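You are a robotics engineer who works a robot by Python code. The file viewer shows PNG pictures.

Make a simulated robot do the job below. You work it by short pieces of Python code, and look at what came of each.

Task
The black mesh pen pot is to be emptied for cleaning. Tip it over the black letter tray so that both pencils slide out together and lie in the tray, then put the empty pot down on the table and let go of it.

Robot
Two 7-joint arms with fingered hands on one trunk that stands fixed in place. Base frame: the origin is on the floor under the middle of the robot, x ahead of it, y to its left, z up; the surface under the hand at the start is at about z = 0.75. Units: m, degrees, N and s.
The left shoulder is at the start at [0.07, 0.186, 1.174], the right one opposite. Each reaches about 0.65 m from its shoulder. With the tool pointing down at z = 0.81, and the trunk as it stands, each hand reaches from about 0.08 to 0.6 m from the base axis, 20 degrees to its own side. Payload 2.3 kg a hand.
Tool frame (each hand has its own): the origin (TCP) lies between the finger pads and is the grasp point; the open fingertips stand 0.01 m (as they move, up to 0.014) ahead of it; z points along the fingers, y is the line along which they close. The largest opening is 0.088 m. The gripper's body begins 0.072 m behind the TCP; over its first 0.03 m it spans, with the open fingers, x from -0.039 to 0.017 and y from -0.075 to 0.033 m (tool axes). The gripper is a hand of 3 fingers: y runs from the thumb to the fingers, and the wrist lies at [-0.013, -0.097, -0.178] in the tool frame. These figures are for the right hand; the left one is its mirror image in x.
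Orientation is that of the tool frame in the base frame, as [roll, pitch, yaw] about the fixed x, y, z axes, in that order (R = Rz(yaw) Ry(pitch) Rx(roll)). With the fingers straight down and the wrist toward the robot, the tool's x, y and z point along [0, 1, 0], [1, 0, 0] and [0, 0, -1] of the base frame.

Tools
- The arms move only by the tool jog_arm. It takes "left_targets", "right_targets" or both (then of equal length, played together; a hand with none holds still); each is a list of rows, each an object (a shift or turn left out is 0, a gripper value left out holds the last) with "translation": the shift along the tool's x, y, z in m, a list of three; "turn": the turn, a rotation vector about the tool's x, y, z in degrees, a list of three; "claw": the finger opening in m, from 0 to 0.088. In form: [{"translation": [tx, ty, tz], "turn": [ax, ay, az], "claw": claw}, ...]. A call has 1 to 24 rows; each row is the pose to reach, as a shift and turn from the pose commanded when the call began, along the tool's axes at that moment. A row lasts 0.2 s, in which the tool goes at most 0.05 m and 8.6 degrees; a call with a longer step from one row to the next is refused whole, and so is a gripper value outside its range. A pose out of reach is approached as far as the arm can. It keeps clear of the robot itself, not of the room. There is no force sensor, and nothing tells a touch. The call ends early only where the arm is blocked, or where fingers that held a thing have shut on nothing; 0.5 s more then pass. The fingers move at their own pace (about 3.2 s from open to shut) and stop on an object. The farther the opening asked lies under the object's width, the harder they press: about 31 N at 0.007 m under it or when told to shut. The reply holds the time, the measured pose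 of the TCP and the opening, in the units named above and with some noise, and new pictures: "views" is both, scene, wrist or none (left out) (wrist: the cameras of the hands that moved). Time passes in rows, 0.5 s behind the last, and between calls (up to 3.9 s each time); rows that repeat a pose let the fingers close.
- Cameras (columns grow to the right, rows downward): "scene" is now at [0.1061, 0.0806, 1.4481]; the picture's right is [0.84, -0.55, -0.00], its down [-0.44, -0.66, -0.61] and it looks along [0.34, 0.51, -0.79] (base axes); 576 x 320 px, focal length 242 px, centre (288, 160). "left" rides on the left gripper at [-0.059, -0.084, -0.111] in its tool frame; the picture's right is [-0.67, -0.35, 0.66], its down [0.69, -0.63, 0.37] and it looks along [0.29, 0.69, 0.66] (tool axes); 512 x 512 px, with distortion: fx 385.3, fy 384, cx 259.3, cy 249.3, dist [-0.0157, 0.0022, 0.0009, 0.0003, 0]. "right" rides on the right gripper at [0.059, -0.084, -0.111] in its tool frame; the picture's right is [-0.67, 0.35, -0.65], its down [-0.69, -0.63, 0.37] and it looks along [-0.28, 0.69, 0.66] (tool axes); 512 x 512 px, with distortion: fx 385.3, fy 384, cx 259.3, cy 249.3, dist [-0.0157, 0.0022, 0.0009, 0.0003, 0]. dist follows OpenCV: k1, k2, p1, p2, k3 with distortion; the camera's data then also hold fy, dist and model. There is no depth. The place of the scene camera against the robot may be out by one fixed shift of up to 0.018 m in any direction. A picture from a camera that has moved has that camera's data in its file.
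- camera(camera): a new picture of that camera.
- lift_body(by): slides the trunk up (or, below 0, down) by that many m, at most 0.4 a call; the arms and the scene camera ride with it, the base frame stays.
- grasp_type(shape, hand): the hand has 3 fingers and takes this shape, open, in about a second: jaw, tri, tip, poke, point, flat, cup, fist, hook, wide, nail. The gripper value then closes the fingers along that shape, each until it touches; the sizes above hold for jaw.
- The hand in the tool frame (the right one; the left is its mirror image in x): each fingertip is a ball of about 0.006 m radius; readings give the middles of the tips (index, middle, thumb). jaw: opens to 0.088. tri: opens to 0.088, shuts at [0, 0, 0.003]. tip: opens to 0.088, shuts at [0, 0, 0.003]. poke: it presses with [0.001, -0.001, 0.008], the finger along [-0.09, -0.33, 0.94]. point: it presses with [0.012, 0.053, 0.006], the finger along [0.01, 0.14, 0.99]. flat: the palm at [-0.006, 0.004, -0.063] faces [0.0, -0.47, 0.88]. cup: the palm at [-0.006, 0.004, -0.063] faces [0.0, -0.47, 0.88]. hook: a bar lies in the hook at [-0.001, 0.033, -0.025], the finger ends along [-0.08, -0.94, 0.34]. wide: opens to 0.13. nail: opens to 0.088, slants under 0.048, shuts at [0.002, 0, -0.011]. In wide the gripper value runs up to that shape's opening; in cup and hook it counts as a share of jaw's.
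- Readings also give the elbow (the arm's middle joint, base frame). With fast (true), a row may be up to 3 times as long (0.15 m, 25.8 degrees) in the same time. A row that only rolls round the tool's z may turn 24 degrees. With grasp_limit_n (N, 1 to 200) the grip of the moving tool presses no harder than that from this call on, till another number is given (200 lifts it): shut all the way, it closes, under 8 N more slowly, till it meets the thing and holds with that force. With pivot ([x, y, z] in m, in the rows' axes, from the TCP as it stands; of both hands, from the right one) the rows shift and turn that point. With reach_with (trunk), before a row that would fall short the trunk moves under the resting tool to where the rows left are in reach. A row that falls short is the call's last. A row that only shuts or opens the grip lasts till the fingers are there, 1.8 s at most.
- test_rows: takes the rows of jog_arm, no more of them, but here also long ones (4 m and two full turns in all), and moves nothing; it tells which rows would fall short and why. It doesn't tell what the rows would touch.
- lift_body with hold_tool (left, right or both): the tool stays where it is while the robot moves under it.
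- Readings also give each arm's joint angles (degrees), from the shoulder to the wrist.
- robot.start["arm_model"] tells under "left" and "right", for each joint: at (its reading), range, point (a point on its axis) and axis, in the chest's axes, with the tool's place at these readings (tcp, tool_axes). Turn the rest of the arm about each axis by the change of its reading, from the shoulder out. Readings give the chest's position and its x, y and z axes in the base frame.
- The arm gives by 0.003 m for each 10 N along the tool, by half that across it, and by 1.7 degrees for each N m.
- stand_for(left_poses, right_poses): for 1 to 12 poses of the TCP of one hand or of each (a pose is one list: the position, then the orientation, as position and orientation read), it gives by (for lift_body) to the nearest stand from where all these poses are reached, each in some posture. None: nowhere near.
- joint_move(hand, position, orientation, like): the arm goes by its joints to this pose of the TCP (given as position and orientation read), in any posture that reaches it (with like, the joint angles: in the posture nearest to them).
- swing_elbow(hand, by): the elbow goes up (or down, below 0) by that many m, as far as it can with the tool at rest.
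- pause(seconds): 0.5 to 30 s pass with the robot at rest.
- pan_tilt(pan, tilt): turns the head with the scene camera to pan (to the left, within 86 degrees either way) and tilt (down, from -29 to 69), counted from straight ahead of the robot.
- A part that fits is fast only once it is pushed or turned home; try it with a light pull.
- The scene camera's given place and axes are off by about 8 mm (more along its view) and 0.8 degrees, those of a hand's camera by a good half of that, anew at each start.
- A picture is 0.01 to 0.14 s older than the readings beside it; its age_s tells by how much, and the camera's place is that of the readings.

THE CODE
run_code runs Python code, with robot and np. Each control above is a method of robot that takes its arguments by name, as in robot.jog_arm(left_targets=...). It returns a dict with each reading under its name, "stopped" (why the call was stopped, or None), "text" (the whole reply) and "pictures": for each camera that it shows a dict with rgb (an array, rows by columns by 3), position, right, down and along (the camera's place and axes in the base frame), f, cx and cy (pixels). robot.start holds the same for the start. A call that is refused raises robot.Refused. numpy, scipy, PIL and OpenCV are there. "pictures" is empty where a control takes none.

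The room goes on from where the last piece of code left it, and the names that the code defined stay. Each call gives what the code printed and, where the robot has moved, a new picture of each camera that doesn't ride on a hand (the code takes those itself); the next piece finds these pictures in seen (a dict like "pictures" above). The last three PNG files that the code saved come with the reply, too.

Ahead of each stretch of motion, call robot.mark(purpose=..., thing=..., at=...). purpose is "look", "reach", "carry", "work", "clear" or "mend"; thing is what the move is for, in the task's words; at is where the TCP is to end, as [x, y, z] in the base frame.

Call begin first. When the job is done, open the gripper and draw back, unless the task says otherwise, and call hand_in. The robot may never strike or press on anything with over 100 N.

Request:
begin()

```text
The code runs in /workdir/runs/start0.
clock: 0.0
left_position: [0.281, 0.3591, 1.1577]
left_orientation: [180.0, 0.1, 89.9]
left_gripper_width: 0.0873
left_shape: jaw
left_fingertips: [[-0.0047, 0.0486, 0.0015], [0.0088, 0.0497, 0.003], [0.0005, -0.05, 0.0013]]
left_joint angles: [156.4, -11.7, -81.1, 117.5, -114.8, 75.2, 79.6]
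left_elbow: [0.1652, 0.1607, 1.3834]
right_position: [0.4254, 0.0415, 1.1483]
right_orientation: [-179.9, 0.1, 90.0]
right_gripper_width: 0.0877
right_shape: jaw
right_fingertips: [[0.005, 0.0492, 0.0014], [-0.0086, 0.05, 0.0025], [-0.0008, -0.0491, 0.0011]]
right_joint angles: [155.7, -12.3, 42.7, 81.4, -42.5, -50.5, 63.0]
right_elbow: [0.1773, -0.1235, 1.3673]
trunk travel left (down, up): [-0.732, 0.108]
chest position: [0.0049, 0.0023, 1.1744]
chest axes: [[1.0, 0.0004, -0.0035], [-0.0004, 1.0, -0.0022], [0.0035, 0.0022, 1.0]]
head pan, tilt: [56.6, 52.0]
at 0 s; pictures: scene
```

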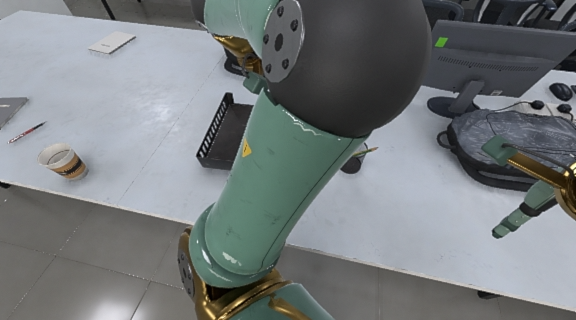

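```python
from PIL import Image
import json
print({k:v for k,v in robot.start.items() if k not in ('pictures','text')})
def save(p,name,scale=1):
    im=Image.fromarray(p['rgb'])
    if scale!=1: im=im.resize((int(im.width*scale),int(im.height*scale)),Image.LANCZOS)
    im.save(name)
P={}
for c in ['scene','left','right']:
    r=robot.camera(camera=c)
    p=r['pictures'][c]; P[c]=p
    print(c,{k:v for k,v in p.items() if k!='rgb'})
    save(p,c+'.png',2.5 if c=='scene' else 2)
```

```text
{'stopped': None, 'clock': 0.0, 'left_position': [0.281, 0.3591, 1.1577], 'left_orientation': [180.0, 0.1, 89.9], 'left_gripper_width': 0.0873, 'left_shape': 'jaw', 'left_fingertips': [[-0.0047, 0.0486, 0.0015], [0.0088, 0.0497, 0.003], [0.0005, -0.05, 0.0013]], 'left_joint angles': [156.4, -11.7, -81.1, 117.5, -114.8, 75.2, 79.6], 'left_elbow': [0.1652, 0.1607, 1.3834], 'right_position': [0.4254, 0.0415, 1.1483], 'right_orientation': [-179.9, 0.1, 90.0], 'right_gripper_width': 0.0877, 'right_shape': 'jaw', 'right_fingertips': [[0.005, 0.0492, 0.0014], [-0.0086, 0.05, 0.0025], [-0.0008, -0.0491, 0.0011]], 'right_joint angles': [155.7, -12.3, 42.7, 81.4, -42.5, -50.5, 63.0], 'right_elbow': [0.1773, -0.1235, 1.3673], 'trunk travel left (down, up)': [-0.732, 0.108], 'chest position': [0.0049, 0.0023, 1.1744], 'chest axes': [[1.0, 0.0004, -0.0035], [-0.0004, 1.0, -0.0022], [0.0035, 0.0022, 1.0]], 'head pan, tilt': [56.6, 52.0], 'arm_model': {'left': {'at': [156.37, -11.69, -81.08, 117.52, -114.82, 75.19, 79.63], 'range': [[-66.0, 170.0], [-23.0, 147.0], [-147.0, 147.0], [2.0, 144.0], [-164.0, 164.0], [-115.0, 115.0], [-172.0, 172.0]], 'point': [[0.0659, 0.1296, 0.0002], [0.0659, 0.1834, 0.0004], [0.0926, 0.1693, 0.062], [0.1601, 0.1588, 0.2087], [0.1715, 0.2293, 0.2078], [0.1739, 0.366, 0.164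], [0.2073, 0.3662, 0.1203]], 'axis': [[0.0, -1.0, -0.0022], [-0.9176, -0.0009, 0.3976], [-0.3893, 0.2047, -0.8981], [-0.894, 0.1509, 0.4219], [-0.0169, -0.9523, 0.3048], [-0.7817, -0.1775, -0.5978], [-0.607, -0.0033, 0.7947]], 'slides': [False, False, False, False, False, False, False], 'tcp': [0.272, 0.3541, -0.0133], 'tool_axes': [[0.0, 1.0, 0.0041], [1.0, 0.0, 0.0065], [0.0065, 0.0041, -1.0]]}, 'right': {'at': [155.73, -12.27, 42.75, 81.38, -42.47, -50.47, 62.99], 'range': [[-66.0, 170.0], [-23.0, 147.0], [-147.0, 147.0], [2.0, 144.0], [-164.0, 164.0], [-115.0, 115.0], [-172.0, 172.0]], 'point': [[0.0659, -0.1348, -0.0003], [0.0659, -0.1885, -0.0005], [0.0932, -0.174, 0.0608], [0.1711, -0.125, 0.1939], [0.223, -0.076, 0.196], [0.3185, 0.0228, 0.1542], [0.3518, 0.023, 0.1105]], 'axis': [[0.0, -1.0, -0.0022], [0.913, 0.0009, -0.4079], [0.3986, 0.2106, 0.8926], [-0.6834, 0.7173, 0.1359], [0.6645, 0.6882, -0.2912], [0.7082, -0.4557, 0.5392], [0.6068, 0.0026, -0.7949]], 'slides': [False, False, False, False, False, False, False], 'tcp': [0.4164, 0.0361, -0.023], 'tool_axes': [[-0.0001, 1.0, 0.0032], [1.0, 0.0001, 0.0062], [0.0062, 0.0032, -1.0]]}}}
scene {'position': array([0.1061, 0.0806, 1.4481]), 'right': array([ 0.8352, -0.5499, -0.0017]), 'down': array([-0.4357, -0.6598, -0.6122]), 'along': array([ 0.3355,  0.5121, -0.7907]), 'f': 242.4, 'cx': 288.0, 'cy': 160.0, 'age_s': 0.094}
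left {'position': array([0.1952, 0.2997, 1.2681]), 'right': array([-0.3484, -0.6705, -0.6549]), 'down': array([-0.6304,  0.6848, -0.3656]), 'along': array([ 0.6936,  0.2855, -0.6613]), 'f': 385.3, 'cx': 259.3, 'cy': 249.3, 'fy': 384.0, 'dist': array([-0.0157,  0.0022,  0.0009,  0.0003,  0.    ]), 'model': 'radial', 'age_s': 0.094}
right {'position': array([0.3409, 0.0984, 1.2592]), 'right': array([ 0.3508, -0.6692,  0.655 ]), 'down': array([-0.6293, -0.6865, -0.3644]), 'along': array([ 0.6935, -0.2843, -0.662 ]), 'f': 385.3, 'cx': 259.3, 'cy': 249.3, 'fy': 384.0, 'dist': array([-0.0157,  0.0022,  0.0009,  0.0003,  0.    ]), 'model': 'radial', 'age_s': 0.117}
at 0 s; pictures: scene.png, left.png, right.png
```

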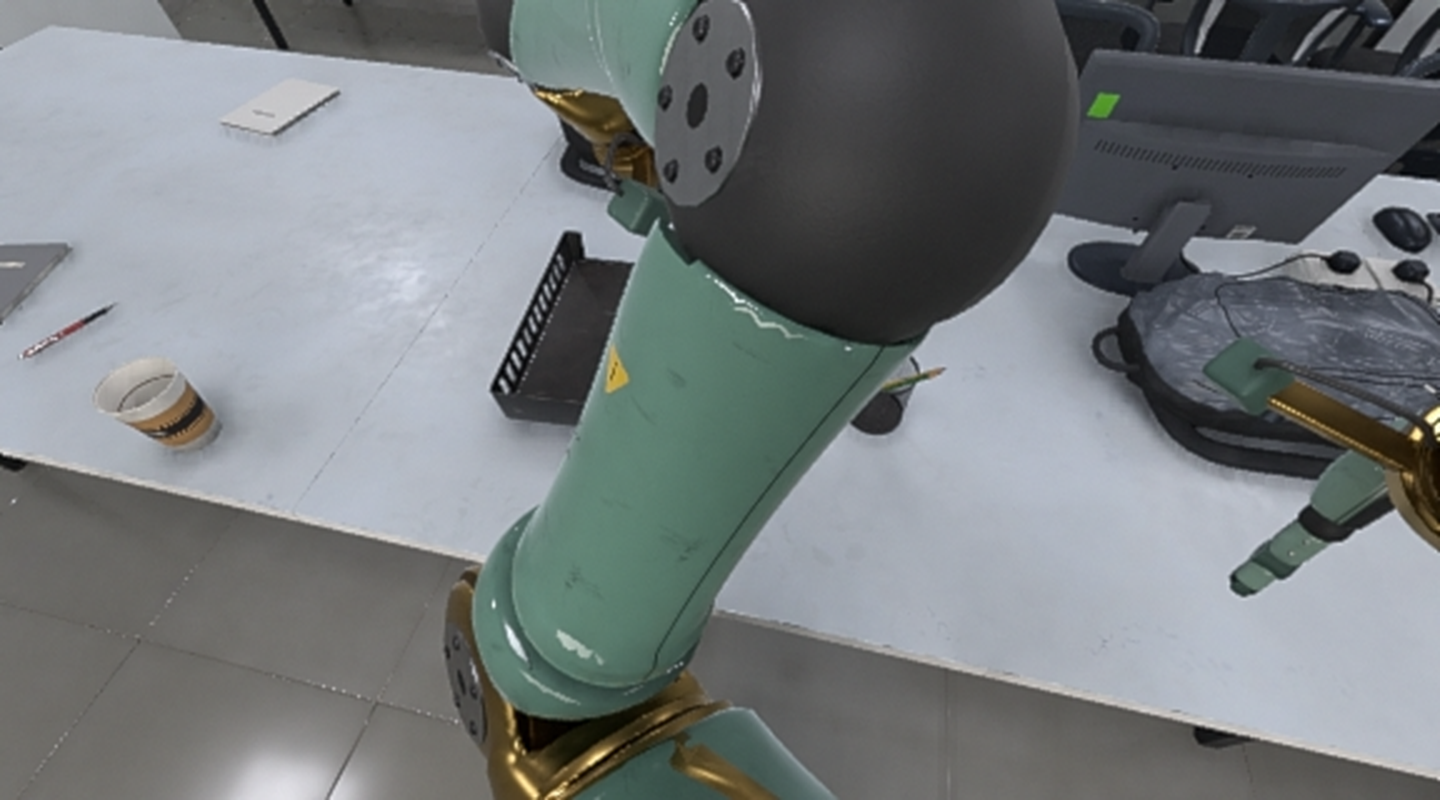

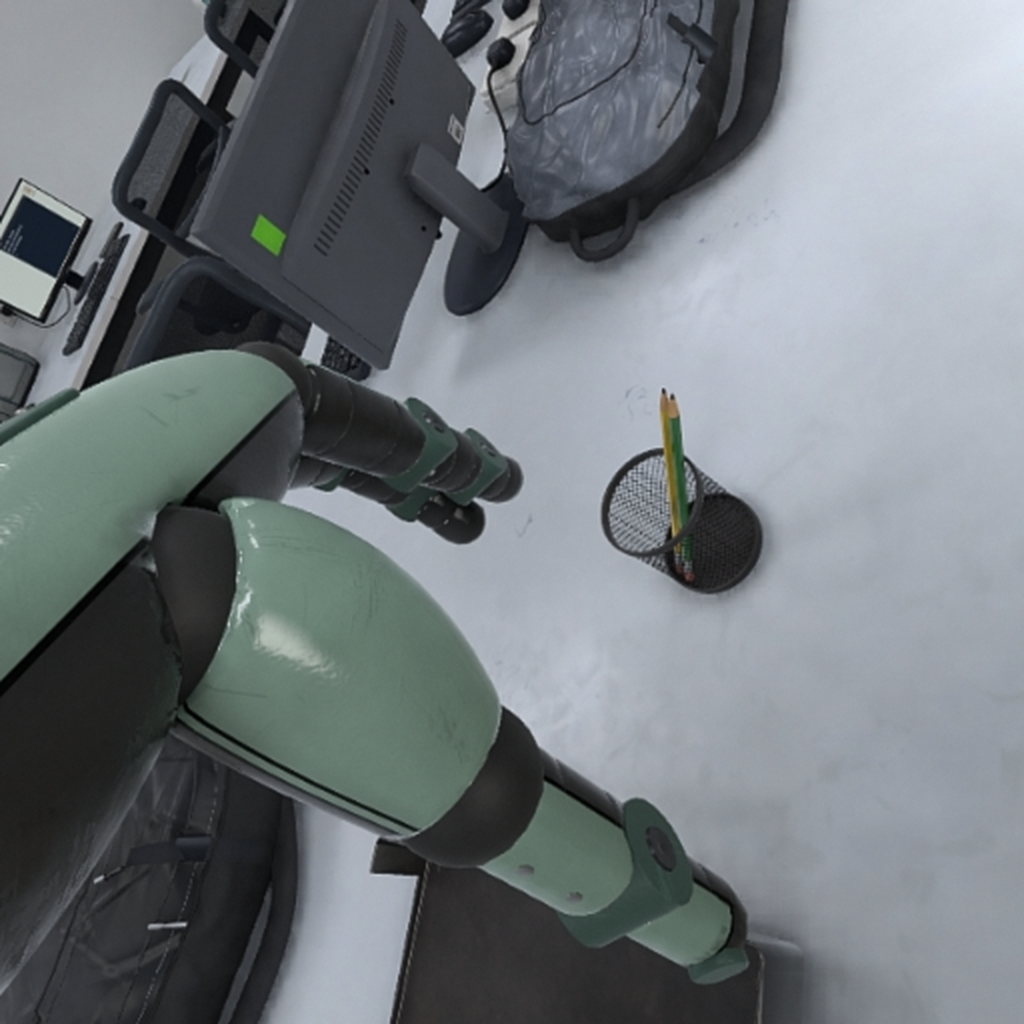

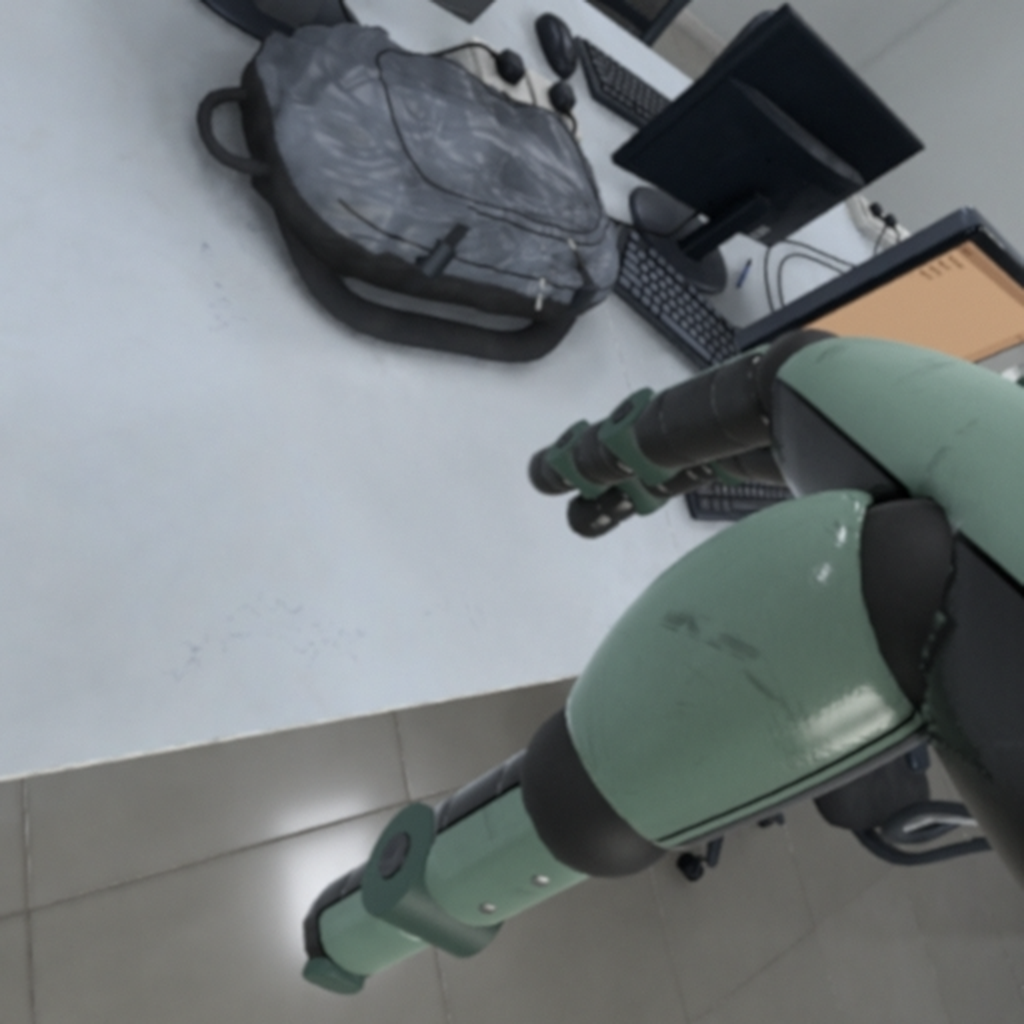

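```python
import cv2
from scipy.spatial.transform import Rotation as Rot
np.set_printoptions(precision=4,suppress=True,linewidth=150)
def ray(p,u,v):
    fx=p['f'];fy=p.get('fy',fx)
    if 'dist' in p:
        K=np.array([[fx,0,p['cx']],[0,fy,p['cy']],[0,0,1]])
        x,y=cv2.undistortPoints(np.array([[[u,v]]],float),K,np.array(p['dist']))[0,0]
    else: x=(u-p['cx'])/fx;y=(v-p['cy'])/fy
    d=p['along']+x*p['right']+y*p['down']
    return np.array(p['position']),d/np.linalg.norm(d)
def onz(p,u,v,z):
    o,d=ray(p,u,v); return o+d*(z-o[2])/d[2]
def proj(p,X):
    X=np.atleast_2d(X)-p['position']
    c=np.stack([X@p['right'],X@p['down'],X@p['along']],1)
    fx=p['f'];fy=p.get('fy',fx)
    K=np.array([[fx,0,p['cx']],[0,fy,p['cy']],[0,0,1]])
    uv,_=cv2.projectPoints(c,np.zeros(3),np.zeros(3),K,np.array(p.get('dist',np.zeros(5)),float))
    return uv[:,0]
def tri(*rs):
    A=np.zeros((3,3));b=np.zeros(3)
    for o,d in rs:
        M=np.eye(3)-np.outer(d,d);A+=M;b+=M@o
    X=np.linalg.solve(A,b)
    return X,[np.linalg.norm(np.cross(X-o,d)) for o,d in rs]
def crop(p,box,s,name,gamma=1):
    a=p['rgb']
    if gamma!=1: a=(255*(a/255.)**gamma).astype(np.uint8)
    im=Image.fromarray(a).crop(box); im=im.resize((im.width*s,im.height*s),Image.BICUBIC); im.save(name)
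crop(P['left'],(285,180,405,310),8,'a.png')
crop(P['scene'],(325,130,395,185),14,'b.png')
crop(P['scene'],(180,80,280,180),10,'c.png',0.6)
S=P['scene'];L=P['left'];Rr=P['right']
print('edge',[onz(S,u/2.5,v/2.5,.75) for u,v in [(0,452),(470,555),(720,610),(1440,770)]])
print('edge R',[onz(Rr,u/2,v/2,.75) for u,v in [(0,776),(570,676)]])
print('pot',onz(S,877/2.5,412/2.5,.75),onz(L,713/2,542/2,.75),tri(ray(S,877/2.5,412/2.5),ray(L,713/2,542/2)))
print('tip',tri(ray(S,944/2.5,369/2.5),ray(L,668/2,390/2)))
print('tray',[onz(S,u/2.5,v/2.5,.75) for u,v in [(506,418),(578,425),(580,258),(630,263)]])
print('tray L',[onz(L,u/2,v/2,.75) for u,v in [(425,870),(395,1020),(762,955),(760,1020)]])
```

```text
edge [array([-0.47  ,  1.0008,  0.75  ]), array([0.0172, 0.5011, 0.75  ]), array([0.2345, 0.2779, 0.75  ]), array([ 0.7415, -0.245 ,  0.75  ])]
edge R [array([0.434 , 0.0656, 0.75  ]), array([ 0.7552, -0.255 ,  0.75  ])]
pot [0.5782 0.3905 0.75  ] [0.5438 0.3944 0.75  ] (array([0.5833, 0.4018, 0.717 ]), [np.float64(0.01433531586470342), np.float64(0.014335315864703437)])
tip (array([0.5943, 0.3337, 0.8737]), [np.float64(0.011825750098282971), np.float64(0.011825750098282904)])
tray [array([0.13  , 0.6737, 0.75  ]), array([0.2104, 0.6059, 0.75  ]), array([0.3701, 0.9372, 0.75  ]), array([0.438, 0.876, 0.75 ])]
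tray L [array([0.4891, 0.7772, 0.75  ]), array([0.4009, 0.8539, 0.75  ]), array([0.2936, 0.5291, 0.75  ]), array([0.2662, 0.5509, 0.75  ])]
at 0 s; pictures: a.png, b.png, c.png
```

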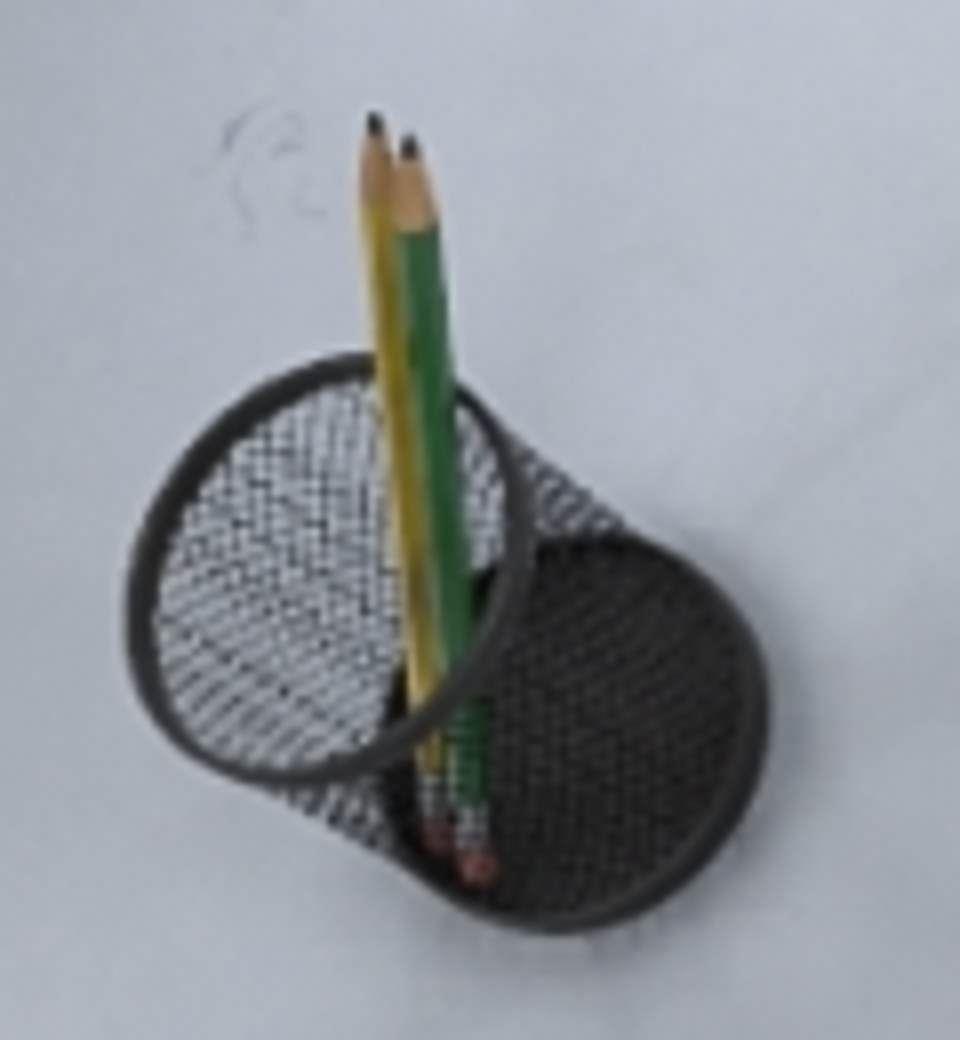

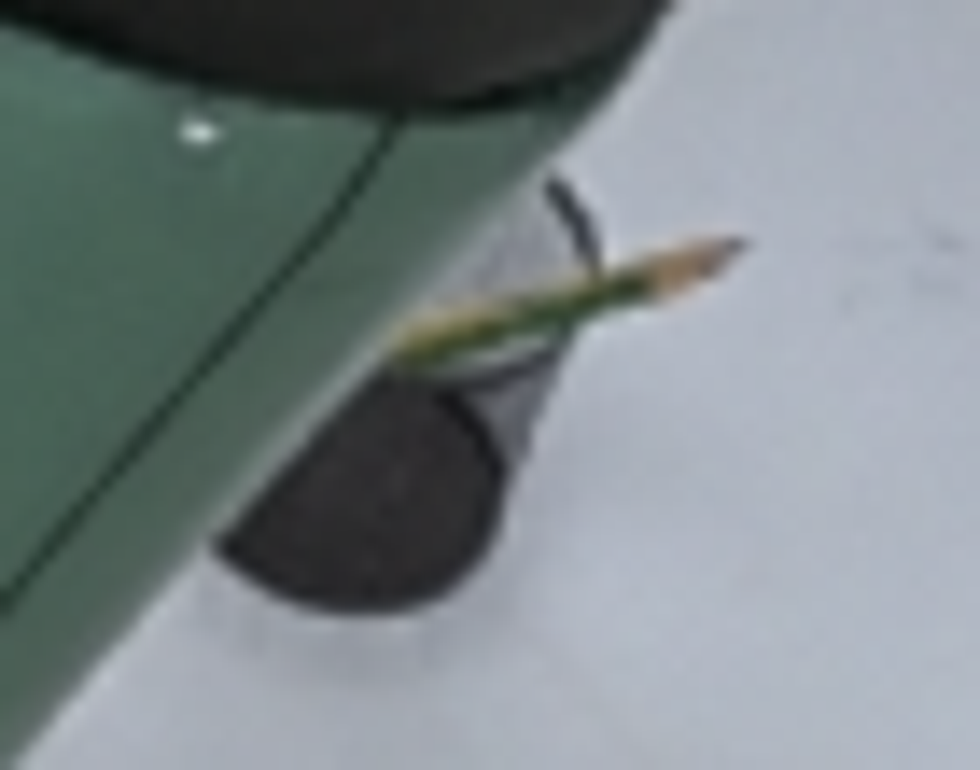

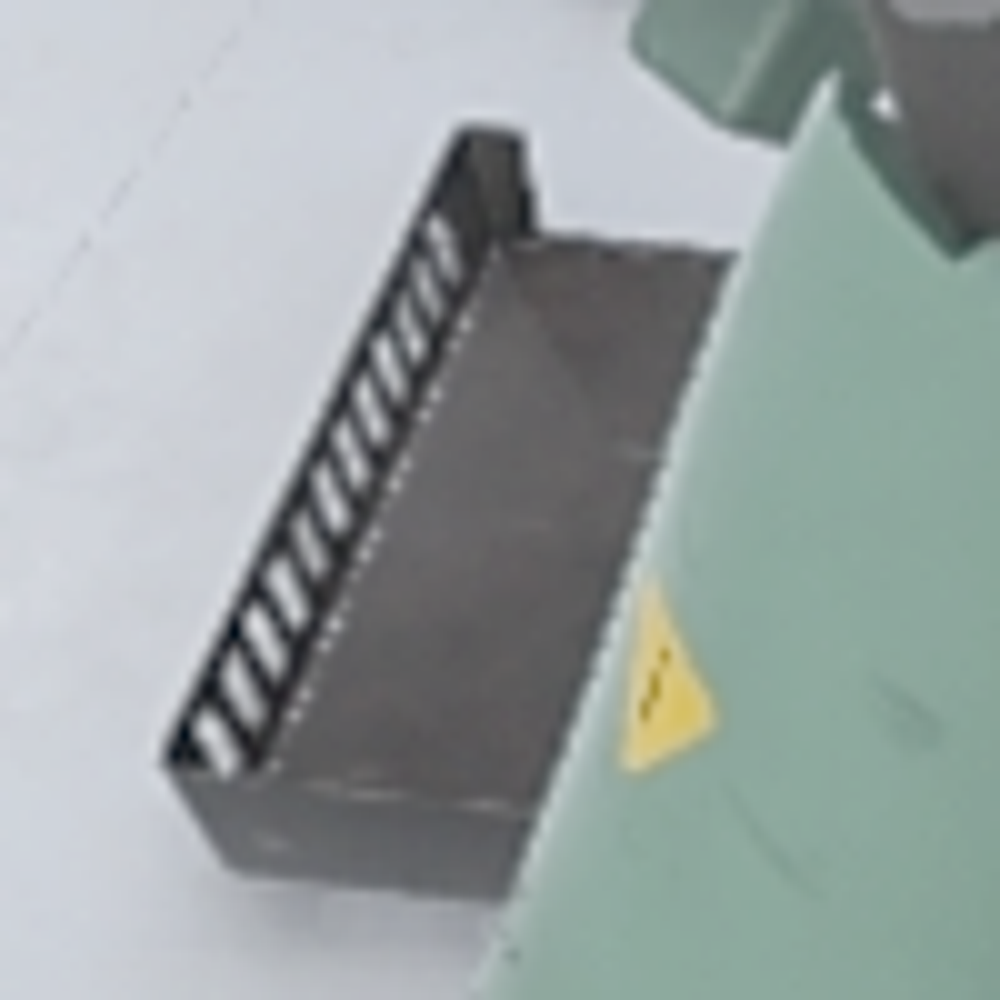

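```python
from scipy.optimize import least_squares
def c2u(pts,box,s): return np.array([[box[0]+(u+.5)/s-.5,box[1]+(v+.5)/s-.5] for u,v in pts])
rim=c2u([(350,352),(270,375),(200,432),(150,515),(126,620),(145,705),(205,765),(290,786),(370,765),(450,708),(505,630),(535,530),(515,445)],(285,180),8)
bot=c2u([(680,560),(740,620),(769,710),(745,810),(680,885),(560,935),(470,915),(410,860),(380,770)],(285,180),8)
def circ(pts):
    A=np.c_[2*pts[:,:2],np.ones(len(pts))];b=(pts[:,:2]**2).sum(1)
    s=np.linalg.lstsq(A,b,rcond=None)[0];r=np.sqrt(s[2]+s[0]**2+s[1]**2)
    return s[:2],r,np.std(np.linalg.norm(pts[:,:2]-s[:2],axis=1))
print(circ(np.array([onz(L,u,v,.753) for u,v in bot])))
for z in [.83,.84,.85,.86]: print(z,circ(np.array([onz(L,u,v,z) for u,v in rim])))
er=c2u([(437,838),(476,868)],(285,180),8);tp=c2u([(374,113),(409,135)],(285,180),8)
for e,t in zip(er,tp):
    E=onz(L,*e,.758)
    for z in [.89,.90,.91]:
        T=onz(L,*t,z);print(E,T,np.linalg.norm(T-E),np.degrees(np.arctan2(*(T-E)[1::-1])))
AM=robot.start['arm_model']['left']
q0=np.array(AM['at']);rng=np.array(AM['range']);pts0=np.array(AM['point']);ax0=np.array(AM['axis']);ax0/=np.linalg.norm(ax0,axis=1)[:,None]
Rc=np.array(robot.start['chest axes']).T;pc0=np.array(robot.start['chest position'])
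def rod(a,t):
    K=np.array([[0,-a[2],a[1]],[a[2],0,-a[0]],[-a[1],a[0],0]]);return np.eye(3)+np.sin(t)*K+(1-np.cos(t))*K@K
def fk(q,dz=0):
    R=np.eye(3);t=np.zeros(3);J=[]
    for i in range(7):
        J.append(R@pts0[i]+t)
        Ri=rod(ax0[i],np.radians(q[i]-q0[i]));t=t+R@(pts0[i]-Ri@pts0[i]);R=R@Ri
    p=R@np.array(AM['tcp'])+t;Rt=R@np.array(AM['tool_axes']).T
    pc=pc0+[0,0,dz]
    return Rc@p+pc,Rc@Rt,np.array(J)@Rc.T+pc
print(fk(q0))
print([np.linalg.norm(pts0[3]-pts0[1]),np.linalg.norm(pts0[5]-pts0[3])])
# tray from scene
cc=c2u([(163,765),(235,872),(460,128),(505,245),(540,810),(510,898),(735,252)],(180,80),10)
for z in [.80,.81,.82,.83]: print(z,onz(S,*cc[0],z),onz(S,*cc[2],z),onz(S,*cc[4],z))
print([onz(S,*cc[i],.75) for i in (1,3,5,6)])
crop(L,(170,400,420,512),5,'a.png',0.6)
```

```text
(array([0.5423, 0.3956]), np.float64(0.041460261168866835), np.float64(0.0007541941751675117))
0.83 (array([0.5546, 0.3977]), np.float64(0.04359139361250534), np.float64(0.0005216092886683485))
0.84 (array([0.5464, 0.3955]), np.float64(0.042596383486679844), np.float64(0.0005097031191027877))
0.85 (array([0.5382, 0.3932]), np.float64(0.041601373360853816), np.float64(0.0004977969495372005))
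0.86 (array([0.53 , 0.391]), np.float64(0.040606363235021065), np.float64(0.00048589077997158585))
[0.5415 0.428  0.758 ] [0.5676 0.3311 0.89  ] 0.16578806282735886 -74.9156615453235
[0.5415 0.428  0.758 ] [0.5578 0.3303 0.9   ] 0.17311895861415097 -80.55279862944693
[0.5415 0.428  0.758 ] [0.5479 0.3295 0.91  ] 0.18124596628606543 -86.28077509705938
[0.5302 0.4251 0.758 ] [0.5582 0.3293 0.89  ] 0.16546539300836371 -73.69866473870412
[0.5302 0.4251 0.758 ] [0.5486 0.3285 0.9   ] 0.17269578713600525 -79.20784069204463
[0.5302 0.4251 0.758 ] [0.539  0.3278 0.91  ] 0.18070554846689008 -84.83278625945557
(array([0.2767, 0.3565, 1.1594]), array([[-0.0004,  1.    ,  0.003 ],
       [ 1.    ,  0.0004,  0.0019],
       [ 0.0019,  0.003 , -1.    ]]), array([[0.0707, 0.1319, 1.1741],
       [0.0707, 0.1857, 1.1742],
       [0.0976, 0.1718, 1.2357],
       [0.1657, 0.1616, 1.3822],
       [0.177 , 0.2321, 1.3811],
       [0.1792, 0.3687, 1.337 ],
       [0.2125, 0.3688, 1.2932]]))
[np.float64(0.2299297501412116), np.float64(0.21241555969372866)]
0.8 [0.1269 0.6887 0.8   ] [0.3592 0.9573 0.8   ] [0.2264 0.5997 0.8   ]
0.81 [0.1266 0.6793 0.81  ] [0.3553 0.9438 0.81  ] [0.2245 0.5917 0.81  ]
0.82 [0.1263 0.6699 0.82  ] [0.3514 0.9303 0.82  ] [0.2226 0.5837 0.82  ]
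0.83 [0.126  0.6605 0.83  ] [0.3475 0.9167 0.83  ] [0.2208 0.5757 0.83  ]
[array([0.1326, 0.6743, 0.75  ]), array([0.3604, 0.9367, 0.75  ]), array([0.2097, 0.6098, 0.75  ]), array([0.4433, 0.8761, 0.75  ])]
at 0 s; pictures: a.png
```

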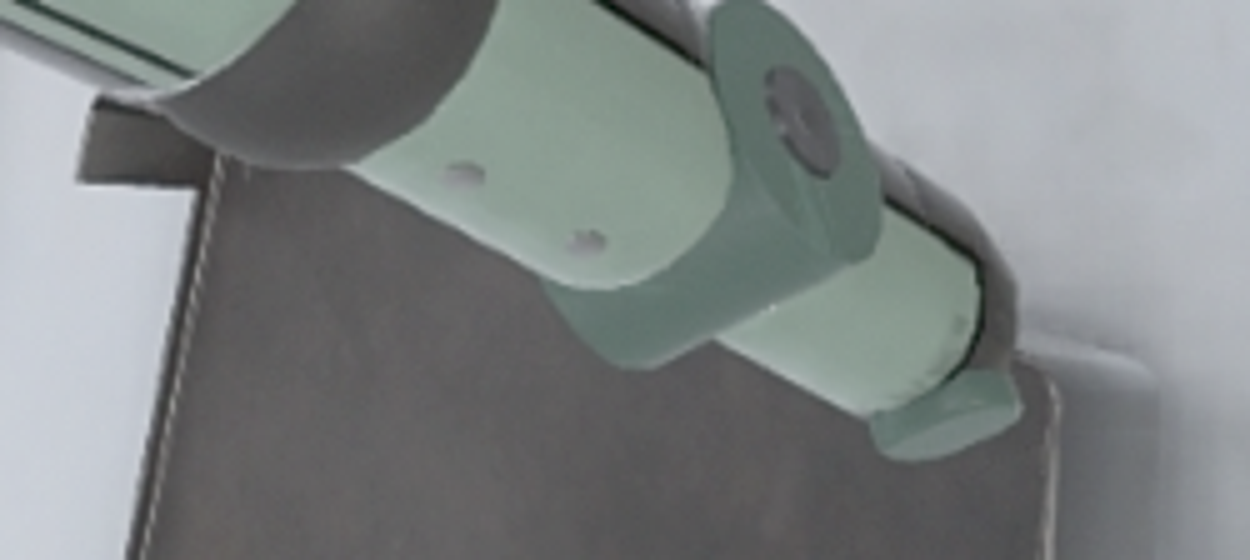

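```python
print('near right top',onz(L,380,476,.815),onz(L,379.5,511,.815),'far right top',onz(L,189,419.5,.815),'floor',onz(L,209,437.5,.755),onz(L,196,511,.755))
def Rz(a): return rod([0,0,1],np.radians(a))
def hd(a): return np.array([np.cos(np.radians(a)),np.sin(np.radians(a)),0])
def Rgrasp(head,al):
    z=hd(head)*np.cos(np.radians(al))+np.array([0,0,-np.sin(np.radians(al))]);y=hd(head+90);return np.c_[np.cross(y,z),y,z]
def Rpour(psi,th,al,de): return rod(hd(psi+90),np.radians(th))@Rgrasp(psi+de,al)
def ik(p,R,qs,dz,w=0.02):
    def f(q):
        pp,RR,J=fk(q,dz)
        m=(q-rng.mean(1))/(rng[:,1]-rng[:,0])*2
        return np.r_[(pp-p)*30,Rot.from_matrix(RR@R.T).as_rotvec()*6,w*np.radians(q-qs),0.02*m**5]
    s=least_squares(f,np.clip(qs,rng[:,0]+1,rng[:,1]-1),bounds=(rng[:,0],rng[:,1]),max_nfev=60)
    return s.x,np.linalg.norm(s.fun[:3])/30,np.degrees(np.linalg.norm(s.fun[3:6])/6)
C0=np.array([.283,.505,0]);e1=hd(48.5);e2=hd(138.5);up=np.array([0,0,1.])
def tcp_from_lip(lip,psi,th,d=.04,r=.042):
    t=np.radians(th);ax=hd(psi)*np.sin(t)+up*np.cos(t);lo=hd(psi)*np.cos(t)-up*np.sin(t)
    return lip-ax*d-lo*r
CAM=np.array([-.059,-.084,-.111]);WR=np.array([.013,-.097,-.178])
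dz=-.16;al=20
pg=np.array([.543,.395,.808])
rs=np.random.RandomState(0)
for head in (-20,-35):
  print('head',head)
  for k in range(10):
    qs=q0 if k==0 else rs.uniform(rng[:,0],rng[:,1])
    q,e,ea=ik(pg,Rgrasp(head,al),qs,dz)
    if e<.002: print(q.round(0),round(e,4),fk(q,dz)[2][3])
for name,de,psi,a,b in [('pron',25,-75,.15,.17),('sup',-83,-160,.2,.09)]:
  print(name)
  lip=C0+a*e1+b*e2+up*.82;R=Rpour(psi,130,al,de);p=tcp_from_lip(lip,psi,130)
  print(p,'cam',p+R@CAM,'wr',p+R@WR)
  for k in range(10):
    qs=q0 if k==0 else rs.uniform(rng[:,0],rng[:,1])
    q,e,ea=ik(p,R,qs,dz)
    if e<.002: print(q.round(0),round(e,4),fk(q,dz)[2][3])
```

```text
near right top [0.2829 0.5005 0.815 ] [0.2568 0.5205 0.815 ] far right top [0.5025 0.7583 0.815 ] floor [0.487 0.782 0.755] [0.3991 0.8525 0.755 ]
head -20
[102.  19. -22.  81. -11.  56. 100.] 0.0 [0.2834 0.2702 1.0368]
[ 77.  66.  67.  81. -24.  36.  27.] 0.0 [0.177  0.3868 0.9797]
[ 57. -10. -95.  81.  16.  53. 172.] 0.0 [0.2648 0.1705 0.8915]
[ 33.  63. 131.  81. 164. -29. 172.] 0.0 [0.1477 0.3822 0.9227]
[  38.   -3. -122.   81.   23.   46. -162.] 0.0 [0.2231 0.1919 0.8419]
[ 75.  67.  69.  81. -24.  36.  26.] 0.0 [0.1759 0.387  0.9781]
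[  59.  -10.  -93.   81. -164.  -53.  -10.] 0.0 [0.267  0.1703 0.8952]
[  59.  -10.  -93.   81. -164.  -53.  -10.] 0.0 [0.267  0.1703 0.8952]
[102.  53.  21.  81. -23.  45.  55.] 0.0 [0.2175 0.3625 1.024 ]
head -35
[ 98.  30. -21.  68. -38.  58. 110.] 0.0 [0.2668 0.3057 1.0213]
[  29.   19. -142.   68. -129.  -47.   21.] 0.0 [0.1901 0.2721 0.8374]
[101.  49.  10.  68. -56.  42.  91.] 0.0 [0.224  0.3571 1.0206]
[  83.   65.   54.   68.  109.  -24. -105.] 0.0 [0.1815 0.3854 0.9872]
[ 32.  63. 137.  68. 163.  -1. 166.] 0.0 [0.1472 0.382  0.9218]
[ 32.  63. 137.  68. 160.  -1. 169.] 0.0 [0.1472 0.3821 0.9219]
[ 96.  58.  27.  68. -63.  34.  83.] 0.0 [0.2034 0.3735 1.0083]
pron
[0.2541 0.7335 0.8779] cam [0.1715 0.6102 0.8491] wr [0.1278 0.5848 0.9344]
[132.  69. -58.  55. -46.  53. -11.] 0.0 [0.1274 0.4059 1.0487]
[ 117.  111.   58.   55.   10.   -8. -164.] 0.0 [0.0199 0.4066 0.9752]
[  4. 104. 106.  56. -70.  37. -24.] 0.0 [0.0746 0.4132 1.0475]
[117.  65. -58.  55. -37.  57.  -4.] 0.0 [0.1466 0.4013 1.0397]
[ 17. 103. 100.  55. 105. -34. 154.] 0.0 [0.066  0.4137 1.0438]
[ 30. 103.  93.  56. 101. -31. 153.] 0.0 [0.0576 0.4139 1.039 ]
[ 109.  109.   59.   55. -146.   10.   -2.] 0.0 [0.021  0.4082 0.9842]
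[ 36. 103.  90.  55. -82.  29. -28.] 0.0 [0.0542 0.414  1.0366]
[ 77. 105.  69.  56.  79. -19. 153.] 0.0 [0.0331 0.4126 1.0146]
sup
[0.3515 0.7157 0.8779] cam [0.2528 0.6018 0.8896] wr [0.3    0.5281 0.9364]
[ 66.  32. -98.  49. -32.  26.  12.] 0.0 [0.2389 0.3248 0.9414]
[  49.   37. -123.   49.  -23.   33.   41.] 0.0 [0.2084 0.3382 0.9106]
[  63.   32. -102.   49.  -31.   27.   17.] 0.0 [0.235  0.3259 0.935 ]
[  39.   43. -140.   49.  -15.   37.   58.] 0.0 [0.1836 0.3533 0.9041]
[ 112.   70.   20.   49. -149.  -27.  -23.] 0.0 [0.1577 0.3983 1.0258]
[  54.   34. -115.   49.  -27.   31.   31.] 0.0 [0.2201 0.3321 0.9184]
[ 48.  77. 124.  49.  18.  36. 122.] 0.0 [0.1322 0.4042 0.9768]
[  40.   43. -139.   49.  -16.   37.   57.] 0.0 [0.1848 0.3525 0.9042]
at 0 s; pictures: none, as the robot has not moved
```

```python
from scipy.spatial.transform import Slerp
def pose(r): return np.array(r['left_position']),Rot.from_euler('xyz',r['left_orientation'],degrees=True).as_matrix()
def show(r):
    for k in ['stopped','clock','left_position','left_orientation','left_gripper_width','left_fingertips','left_joint angles','left_elbow','chest position','right_position']: print(k,r.get(k))
def rows_of(base,poses,claws=None):
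    p0,R0=base;out=[]
    for i,(p,R) in enumerate(poses):
        d={'translation':(R0.T@(p-p0)).tolist(),'turn':np.degrees(Rot.from_matrix(R0.T@R).as_rotvec()).tolist()}
        if claws is not None: d['claw']=float(claws[i])
        out.append(d)
    return out
def steps(base,poses):
    a=[base]+list(poses)
    return max(np.linalg.norm(a[i+1][0]-a[i][0]) for i in range(len(poses))),max(np.degrees(Rot.from_matrix(a[i][1].T@a[i+1][1]).magnitude()) for i in range(len(poses)))
def ease(n,k=.5):
    t=np.arange(1,n+1)/n;return (1-k)*t+k*(3*t**2-2*t**3)
def bez(P,s):
    P=[np.array(x,float) for x in P]
    while len(P)>1: P=[a*(1-s)+b*s for a,b in zip(P,P[1:])]
    return P[0]
def path(base,ctrl,R1,n,k=.5):
    sl=Slerp([0,1],Rot.from_matrix([base[1],R1]))
    return [(bez([base[0]]+list(ctrl),s),sl(min(s,1)).as_matrix()) for s in ease(n,k)]
HEAD=-30;AL=18
Rg=Rgrasp(HEAD,AL);pre=pg-Rg[:,2]*.085+up*.02
print(pre)
robot.mark(purpose='reach',thing='black mesh pen pot',at=pg.tolist())
r=robot.lift_body(by=-.16);show(r)
L1=robot.camera(camera='left')['pictures']['left'];save(L1,'left.png',2)
r=robot.grasp_type(shape='wide',hand='left');show(r)
b=pose(r)
ps=path(b,[[.40,.43,.96],pre],Rg,17,.4);print(steps(b,ps))
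t=robot.test_rows(left_targets=rows_of(b,ps));print(t['text'])
```

```text
[0.473  0.4354 0.8543]
stopped None
clock 2.5
left_position [0.2806, 0.3581, 0.9979]
left_orientation [-179.9, 0.1, 89.9]
left_gripper_width 0.0873
left_fingertips [[-0.0047, 0.0486, 0.0015], [0.0088, 0.0497, 0.003], [0.0005, -0.05, 0.0013]]
left_joint angles [156.4, -11.7, -81.0, 117.4, -114.9, 75.2, 79.9]
left_elbow [0.1655, 0.1625, 1.2234]
chest position [0.0026, 0.0026, 1.0146]
right_position [0.4237, 0.0397, 0.9891]
stopped None
clock 3.4
left_position [0.2791, 0.3578, 0.9973]
left_orientation [-179.9, 0.2, 89.9]
left_gripper_width 0.128
left_fingertips [[-0.0044, 0.0696, -0.0108], [0.0091, 0.0698, -0.0094], [0.0005, -0.0693, -0.0123]]
left_joint angles [156.3, -11.6, -80.9, 117.4, -114.8, 75.1, 79.8]
left_elbow [0.1655, 0.1625, 1.2234]
chest position [0.0026, 0.0027, 1.0146]
right_position [0.4245, 0.0406, 0.9879]
(np.float64(0.01794666584000545), np.float64(6.4198712069754835))
every row is in reach
left fingertips at the last pose, as now bent (base frame): [[0.5, 0.501, 0.864], [0.497, 0.503, 0.851], [0.428, 0.381, 0.859]]
at 3 s; pictures: scene, left.png
```

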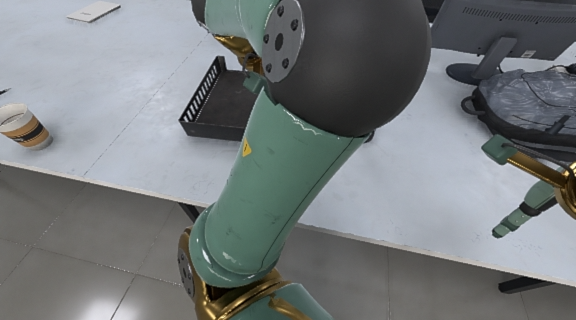

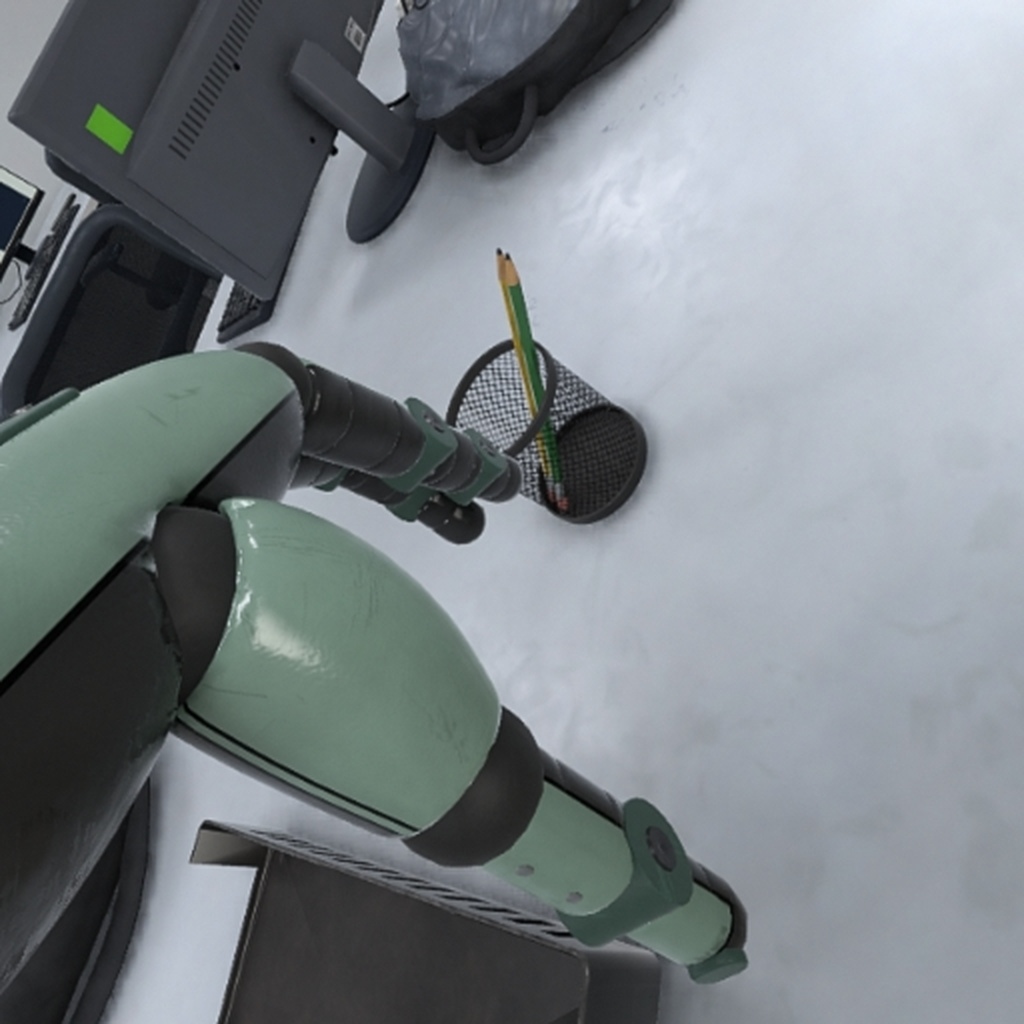

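```python
S1=seen['scene']
print('tip',tri(ray(L,*tp[0]),ray(L1,499/2,248/2)),tri(ray(L,*tp[1]),ray(L1,507/2,252/2)))
print('eraser',tri(ray(L,*er[1]),ray(L1,563/2,505/2)))
print('far right top',tri(ray(L,189,419.5),ray(L1,204/2,822/2)))
print('near right top',tri(ray(L,380,476),ray(L1,586/2,955/2)))
print('far floor',tri(ray(L,209,437.5),ray(L1,256/2,868/2)))
for p,R in ps[::2]: print(p,p+R@WR)
crop(L1,(210,115,340,275),6,'a.png')
crop(L1,(85,395,345,512),5,'b.png',.6)
crop(S1,(165,45,285,155),9,'c.png',.6)
```

```text
tip (array([0.5606, 0.3307, 0.8971]), [np.float64(0.0001602845837281627), np.float64(0.0001602845837280942)]) (array([0.5507, 0.3288, 0.8978]), [np.float64(0.00010007183162763557), np.float64(0.00010007183162766198)])
eraser (array([0.5333, 0.4264, 0.7532]), [np.float64(0.0001884414808376326), np.float64(0.0001884414808375741)])
far right top (array([0.5088, 0.7669, 0.8062]), [np.float64(0.00048153988924377395), np.float64(0.000481539889244027)])
near right top (array([0.2858, 0.5026, 0.8085]), [np.float64(0.0018163331518477853), np.float64(0.0018163331518477753)])
far floor (array([0.484 , 0.7778, 0.7597]), [np.float64(0.00040675566058520504), np.float64(0.0004067556605852167)])
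[0.2885 0.3634 0.9943] [0.1868 0.3815 1.1691]
[0.3118 0.3766 0.9856] [0.1968 0.4041 1.1509]
[0.3387 0.3908 0.9733] [0.2078 0.4266 1.1244]
[0.3671 0.4044 0.9572] [0.2189 0.4448 1.0902]
[0.3948 0.416  0.9378] [0.2302 0.456  1.0499]
[0.4203 0.4248 0.9159] [0.2418 0.4592 1.0066]
[0.4423 0.4307 0.8933] [0.2536 0.4554 0.9642]
[0.4601 0.434  0.8719] [0.2649 0.4472 0.9264]
[0.473  0.4354 0.8543] [0.2744 0.4381 0.8969]
at 3 s; pictures: a.png, b.png, c.png
```

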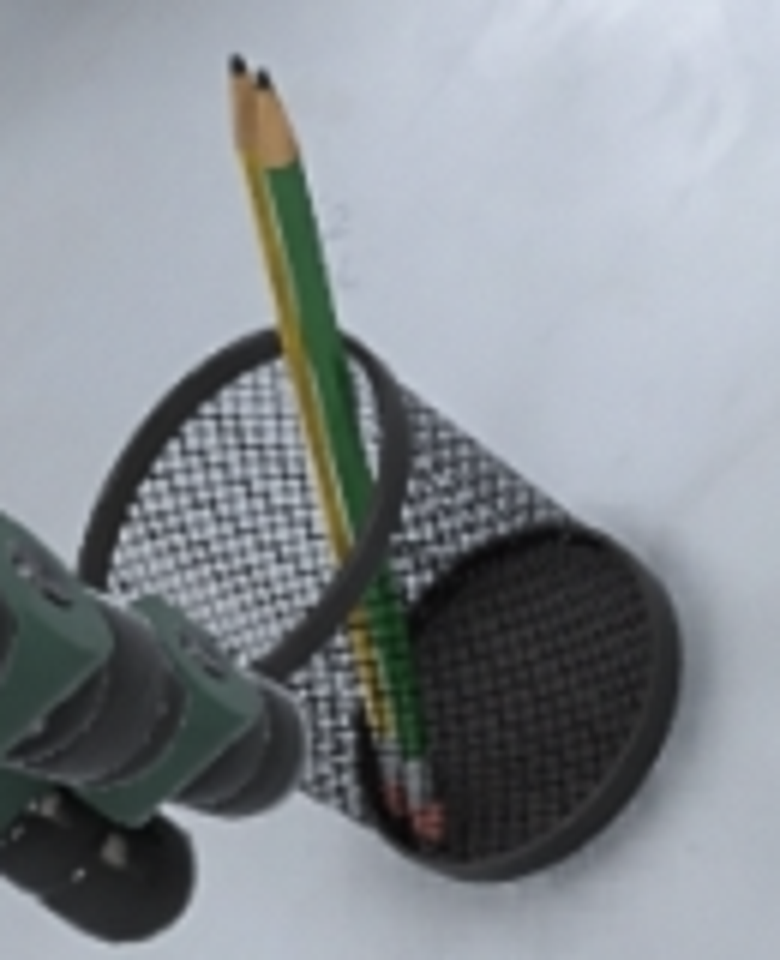

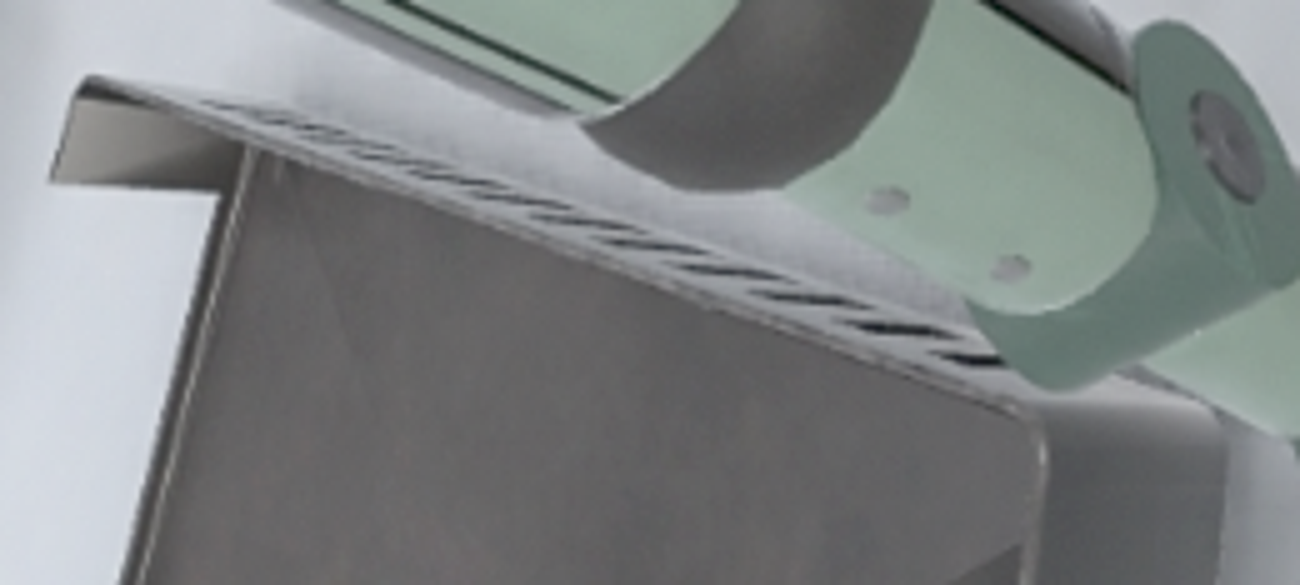

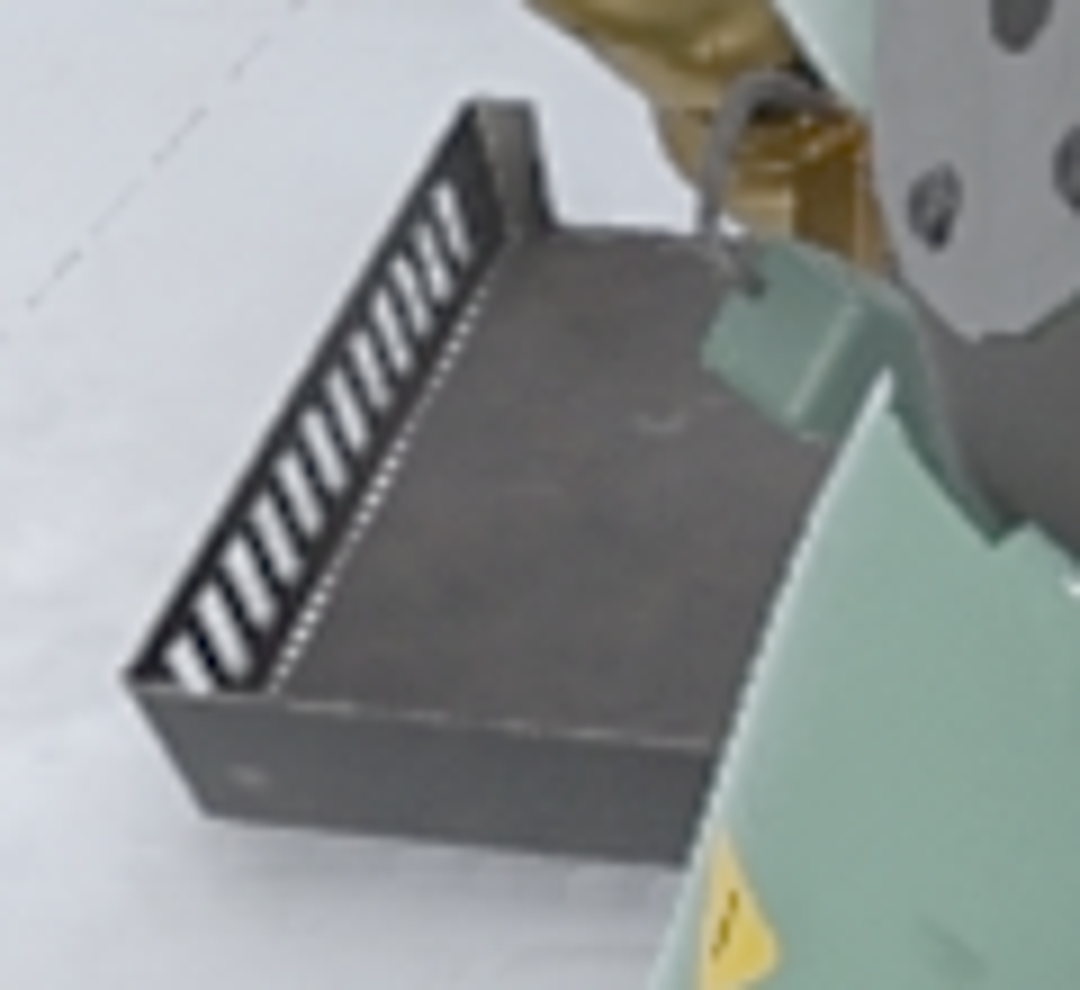

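```python
r=robot.jog_arm(left_targets=rows_of(b,ps),views='wrist');show(r)
cmd=ps[-1]
L2=r['pictures']['left'];save(L2,'left.png',2)
print(pose(r)[0]-cmd[0],np.degrees(Rot.from_matrix(pose(r)[1]@cmd[1].T).as_rotvec()))
```

```text
stopped None
clock 7.8
left_position [0.4725, 0.437, 0.8557]
left_orientation [179.7, 72.0, 149.7]
left_gripper_width 0.1299
left_fingertips [[-0.0052, 0.0707, -0.0117], [0.0098, 0.0714, -0.0108], [0.0002, -0.0714, -0.0128]]
left_joint angles [124.5, 43.8, -28.0, 91.6, -48.3, 61.7, 97.5]
left_elbow [0.2093, 0.3555, 1.0868]
chest position [0.0043, 0.0043, 1.0145]
right_position [0.4247, 0.0409, 0.9877]
[-0.0005  0.0016  0.0014] [ 0.0802 -0.0466 -0.0147]
at 8 s; pictures: scene, left.png
```

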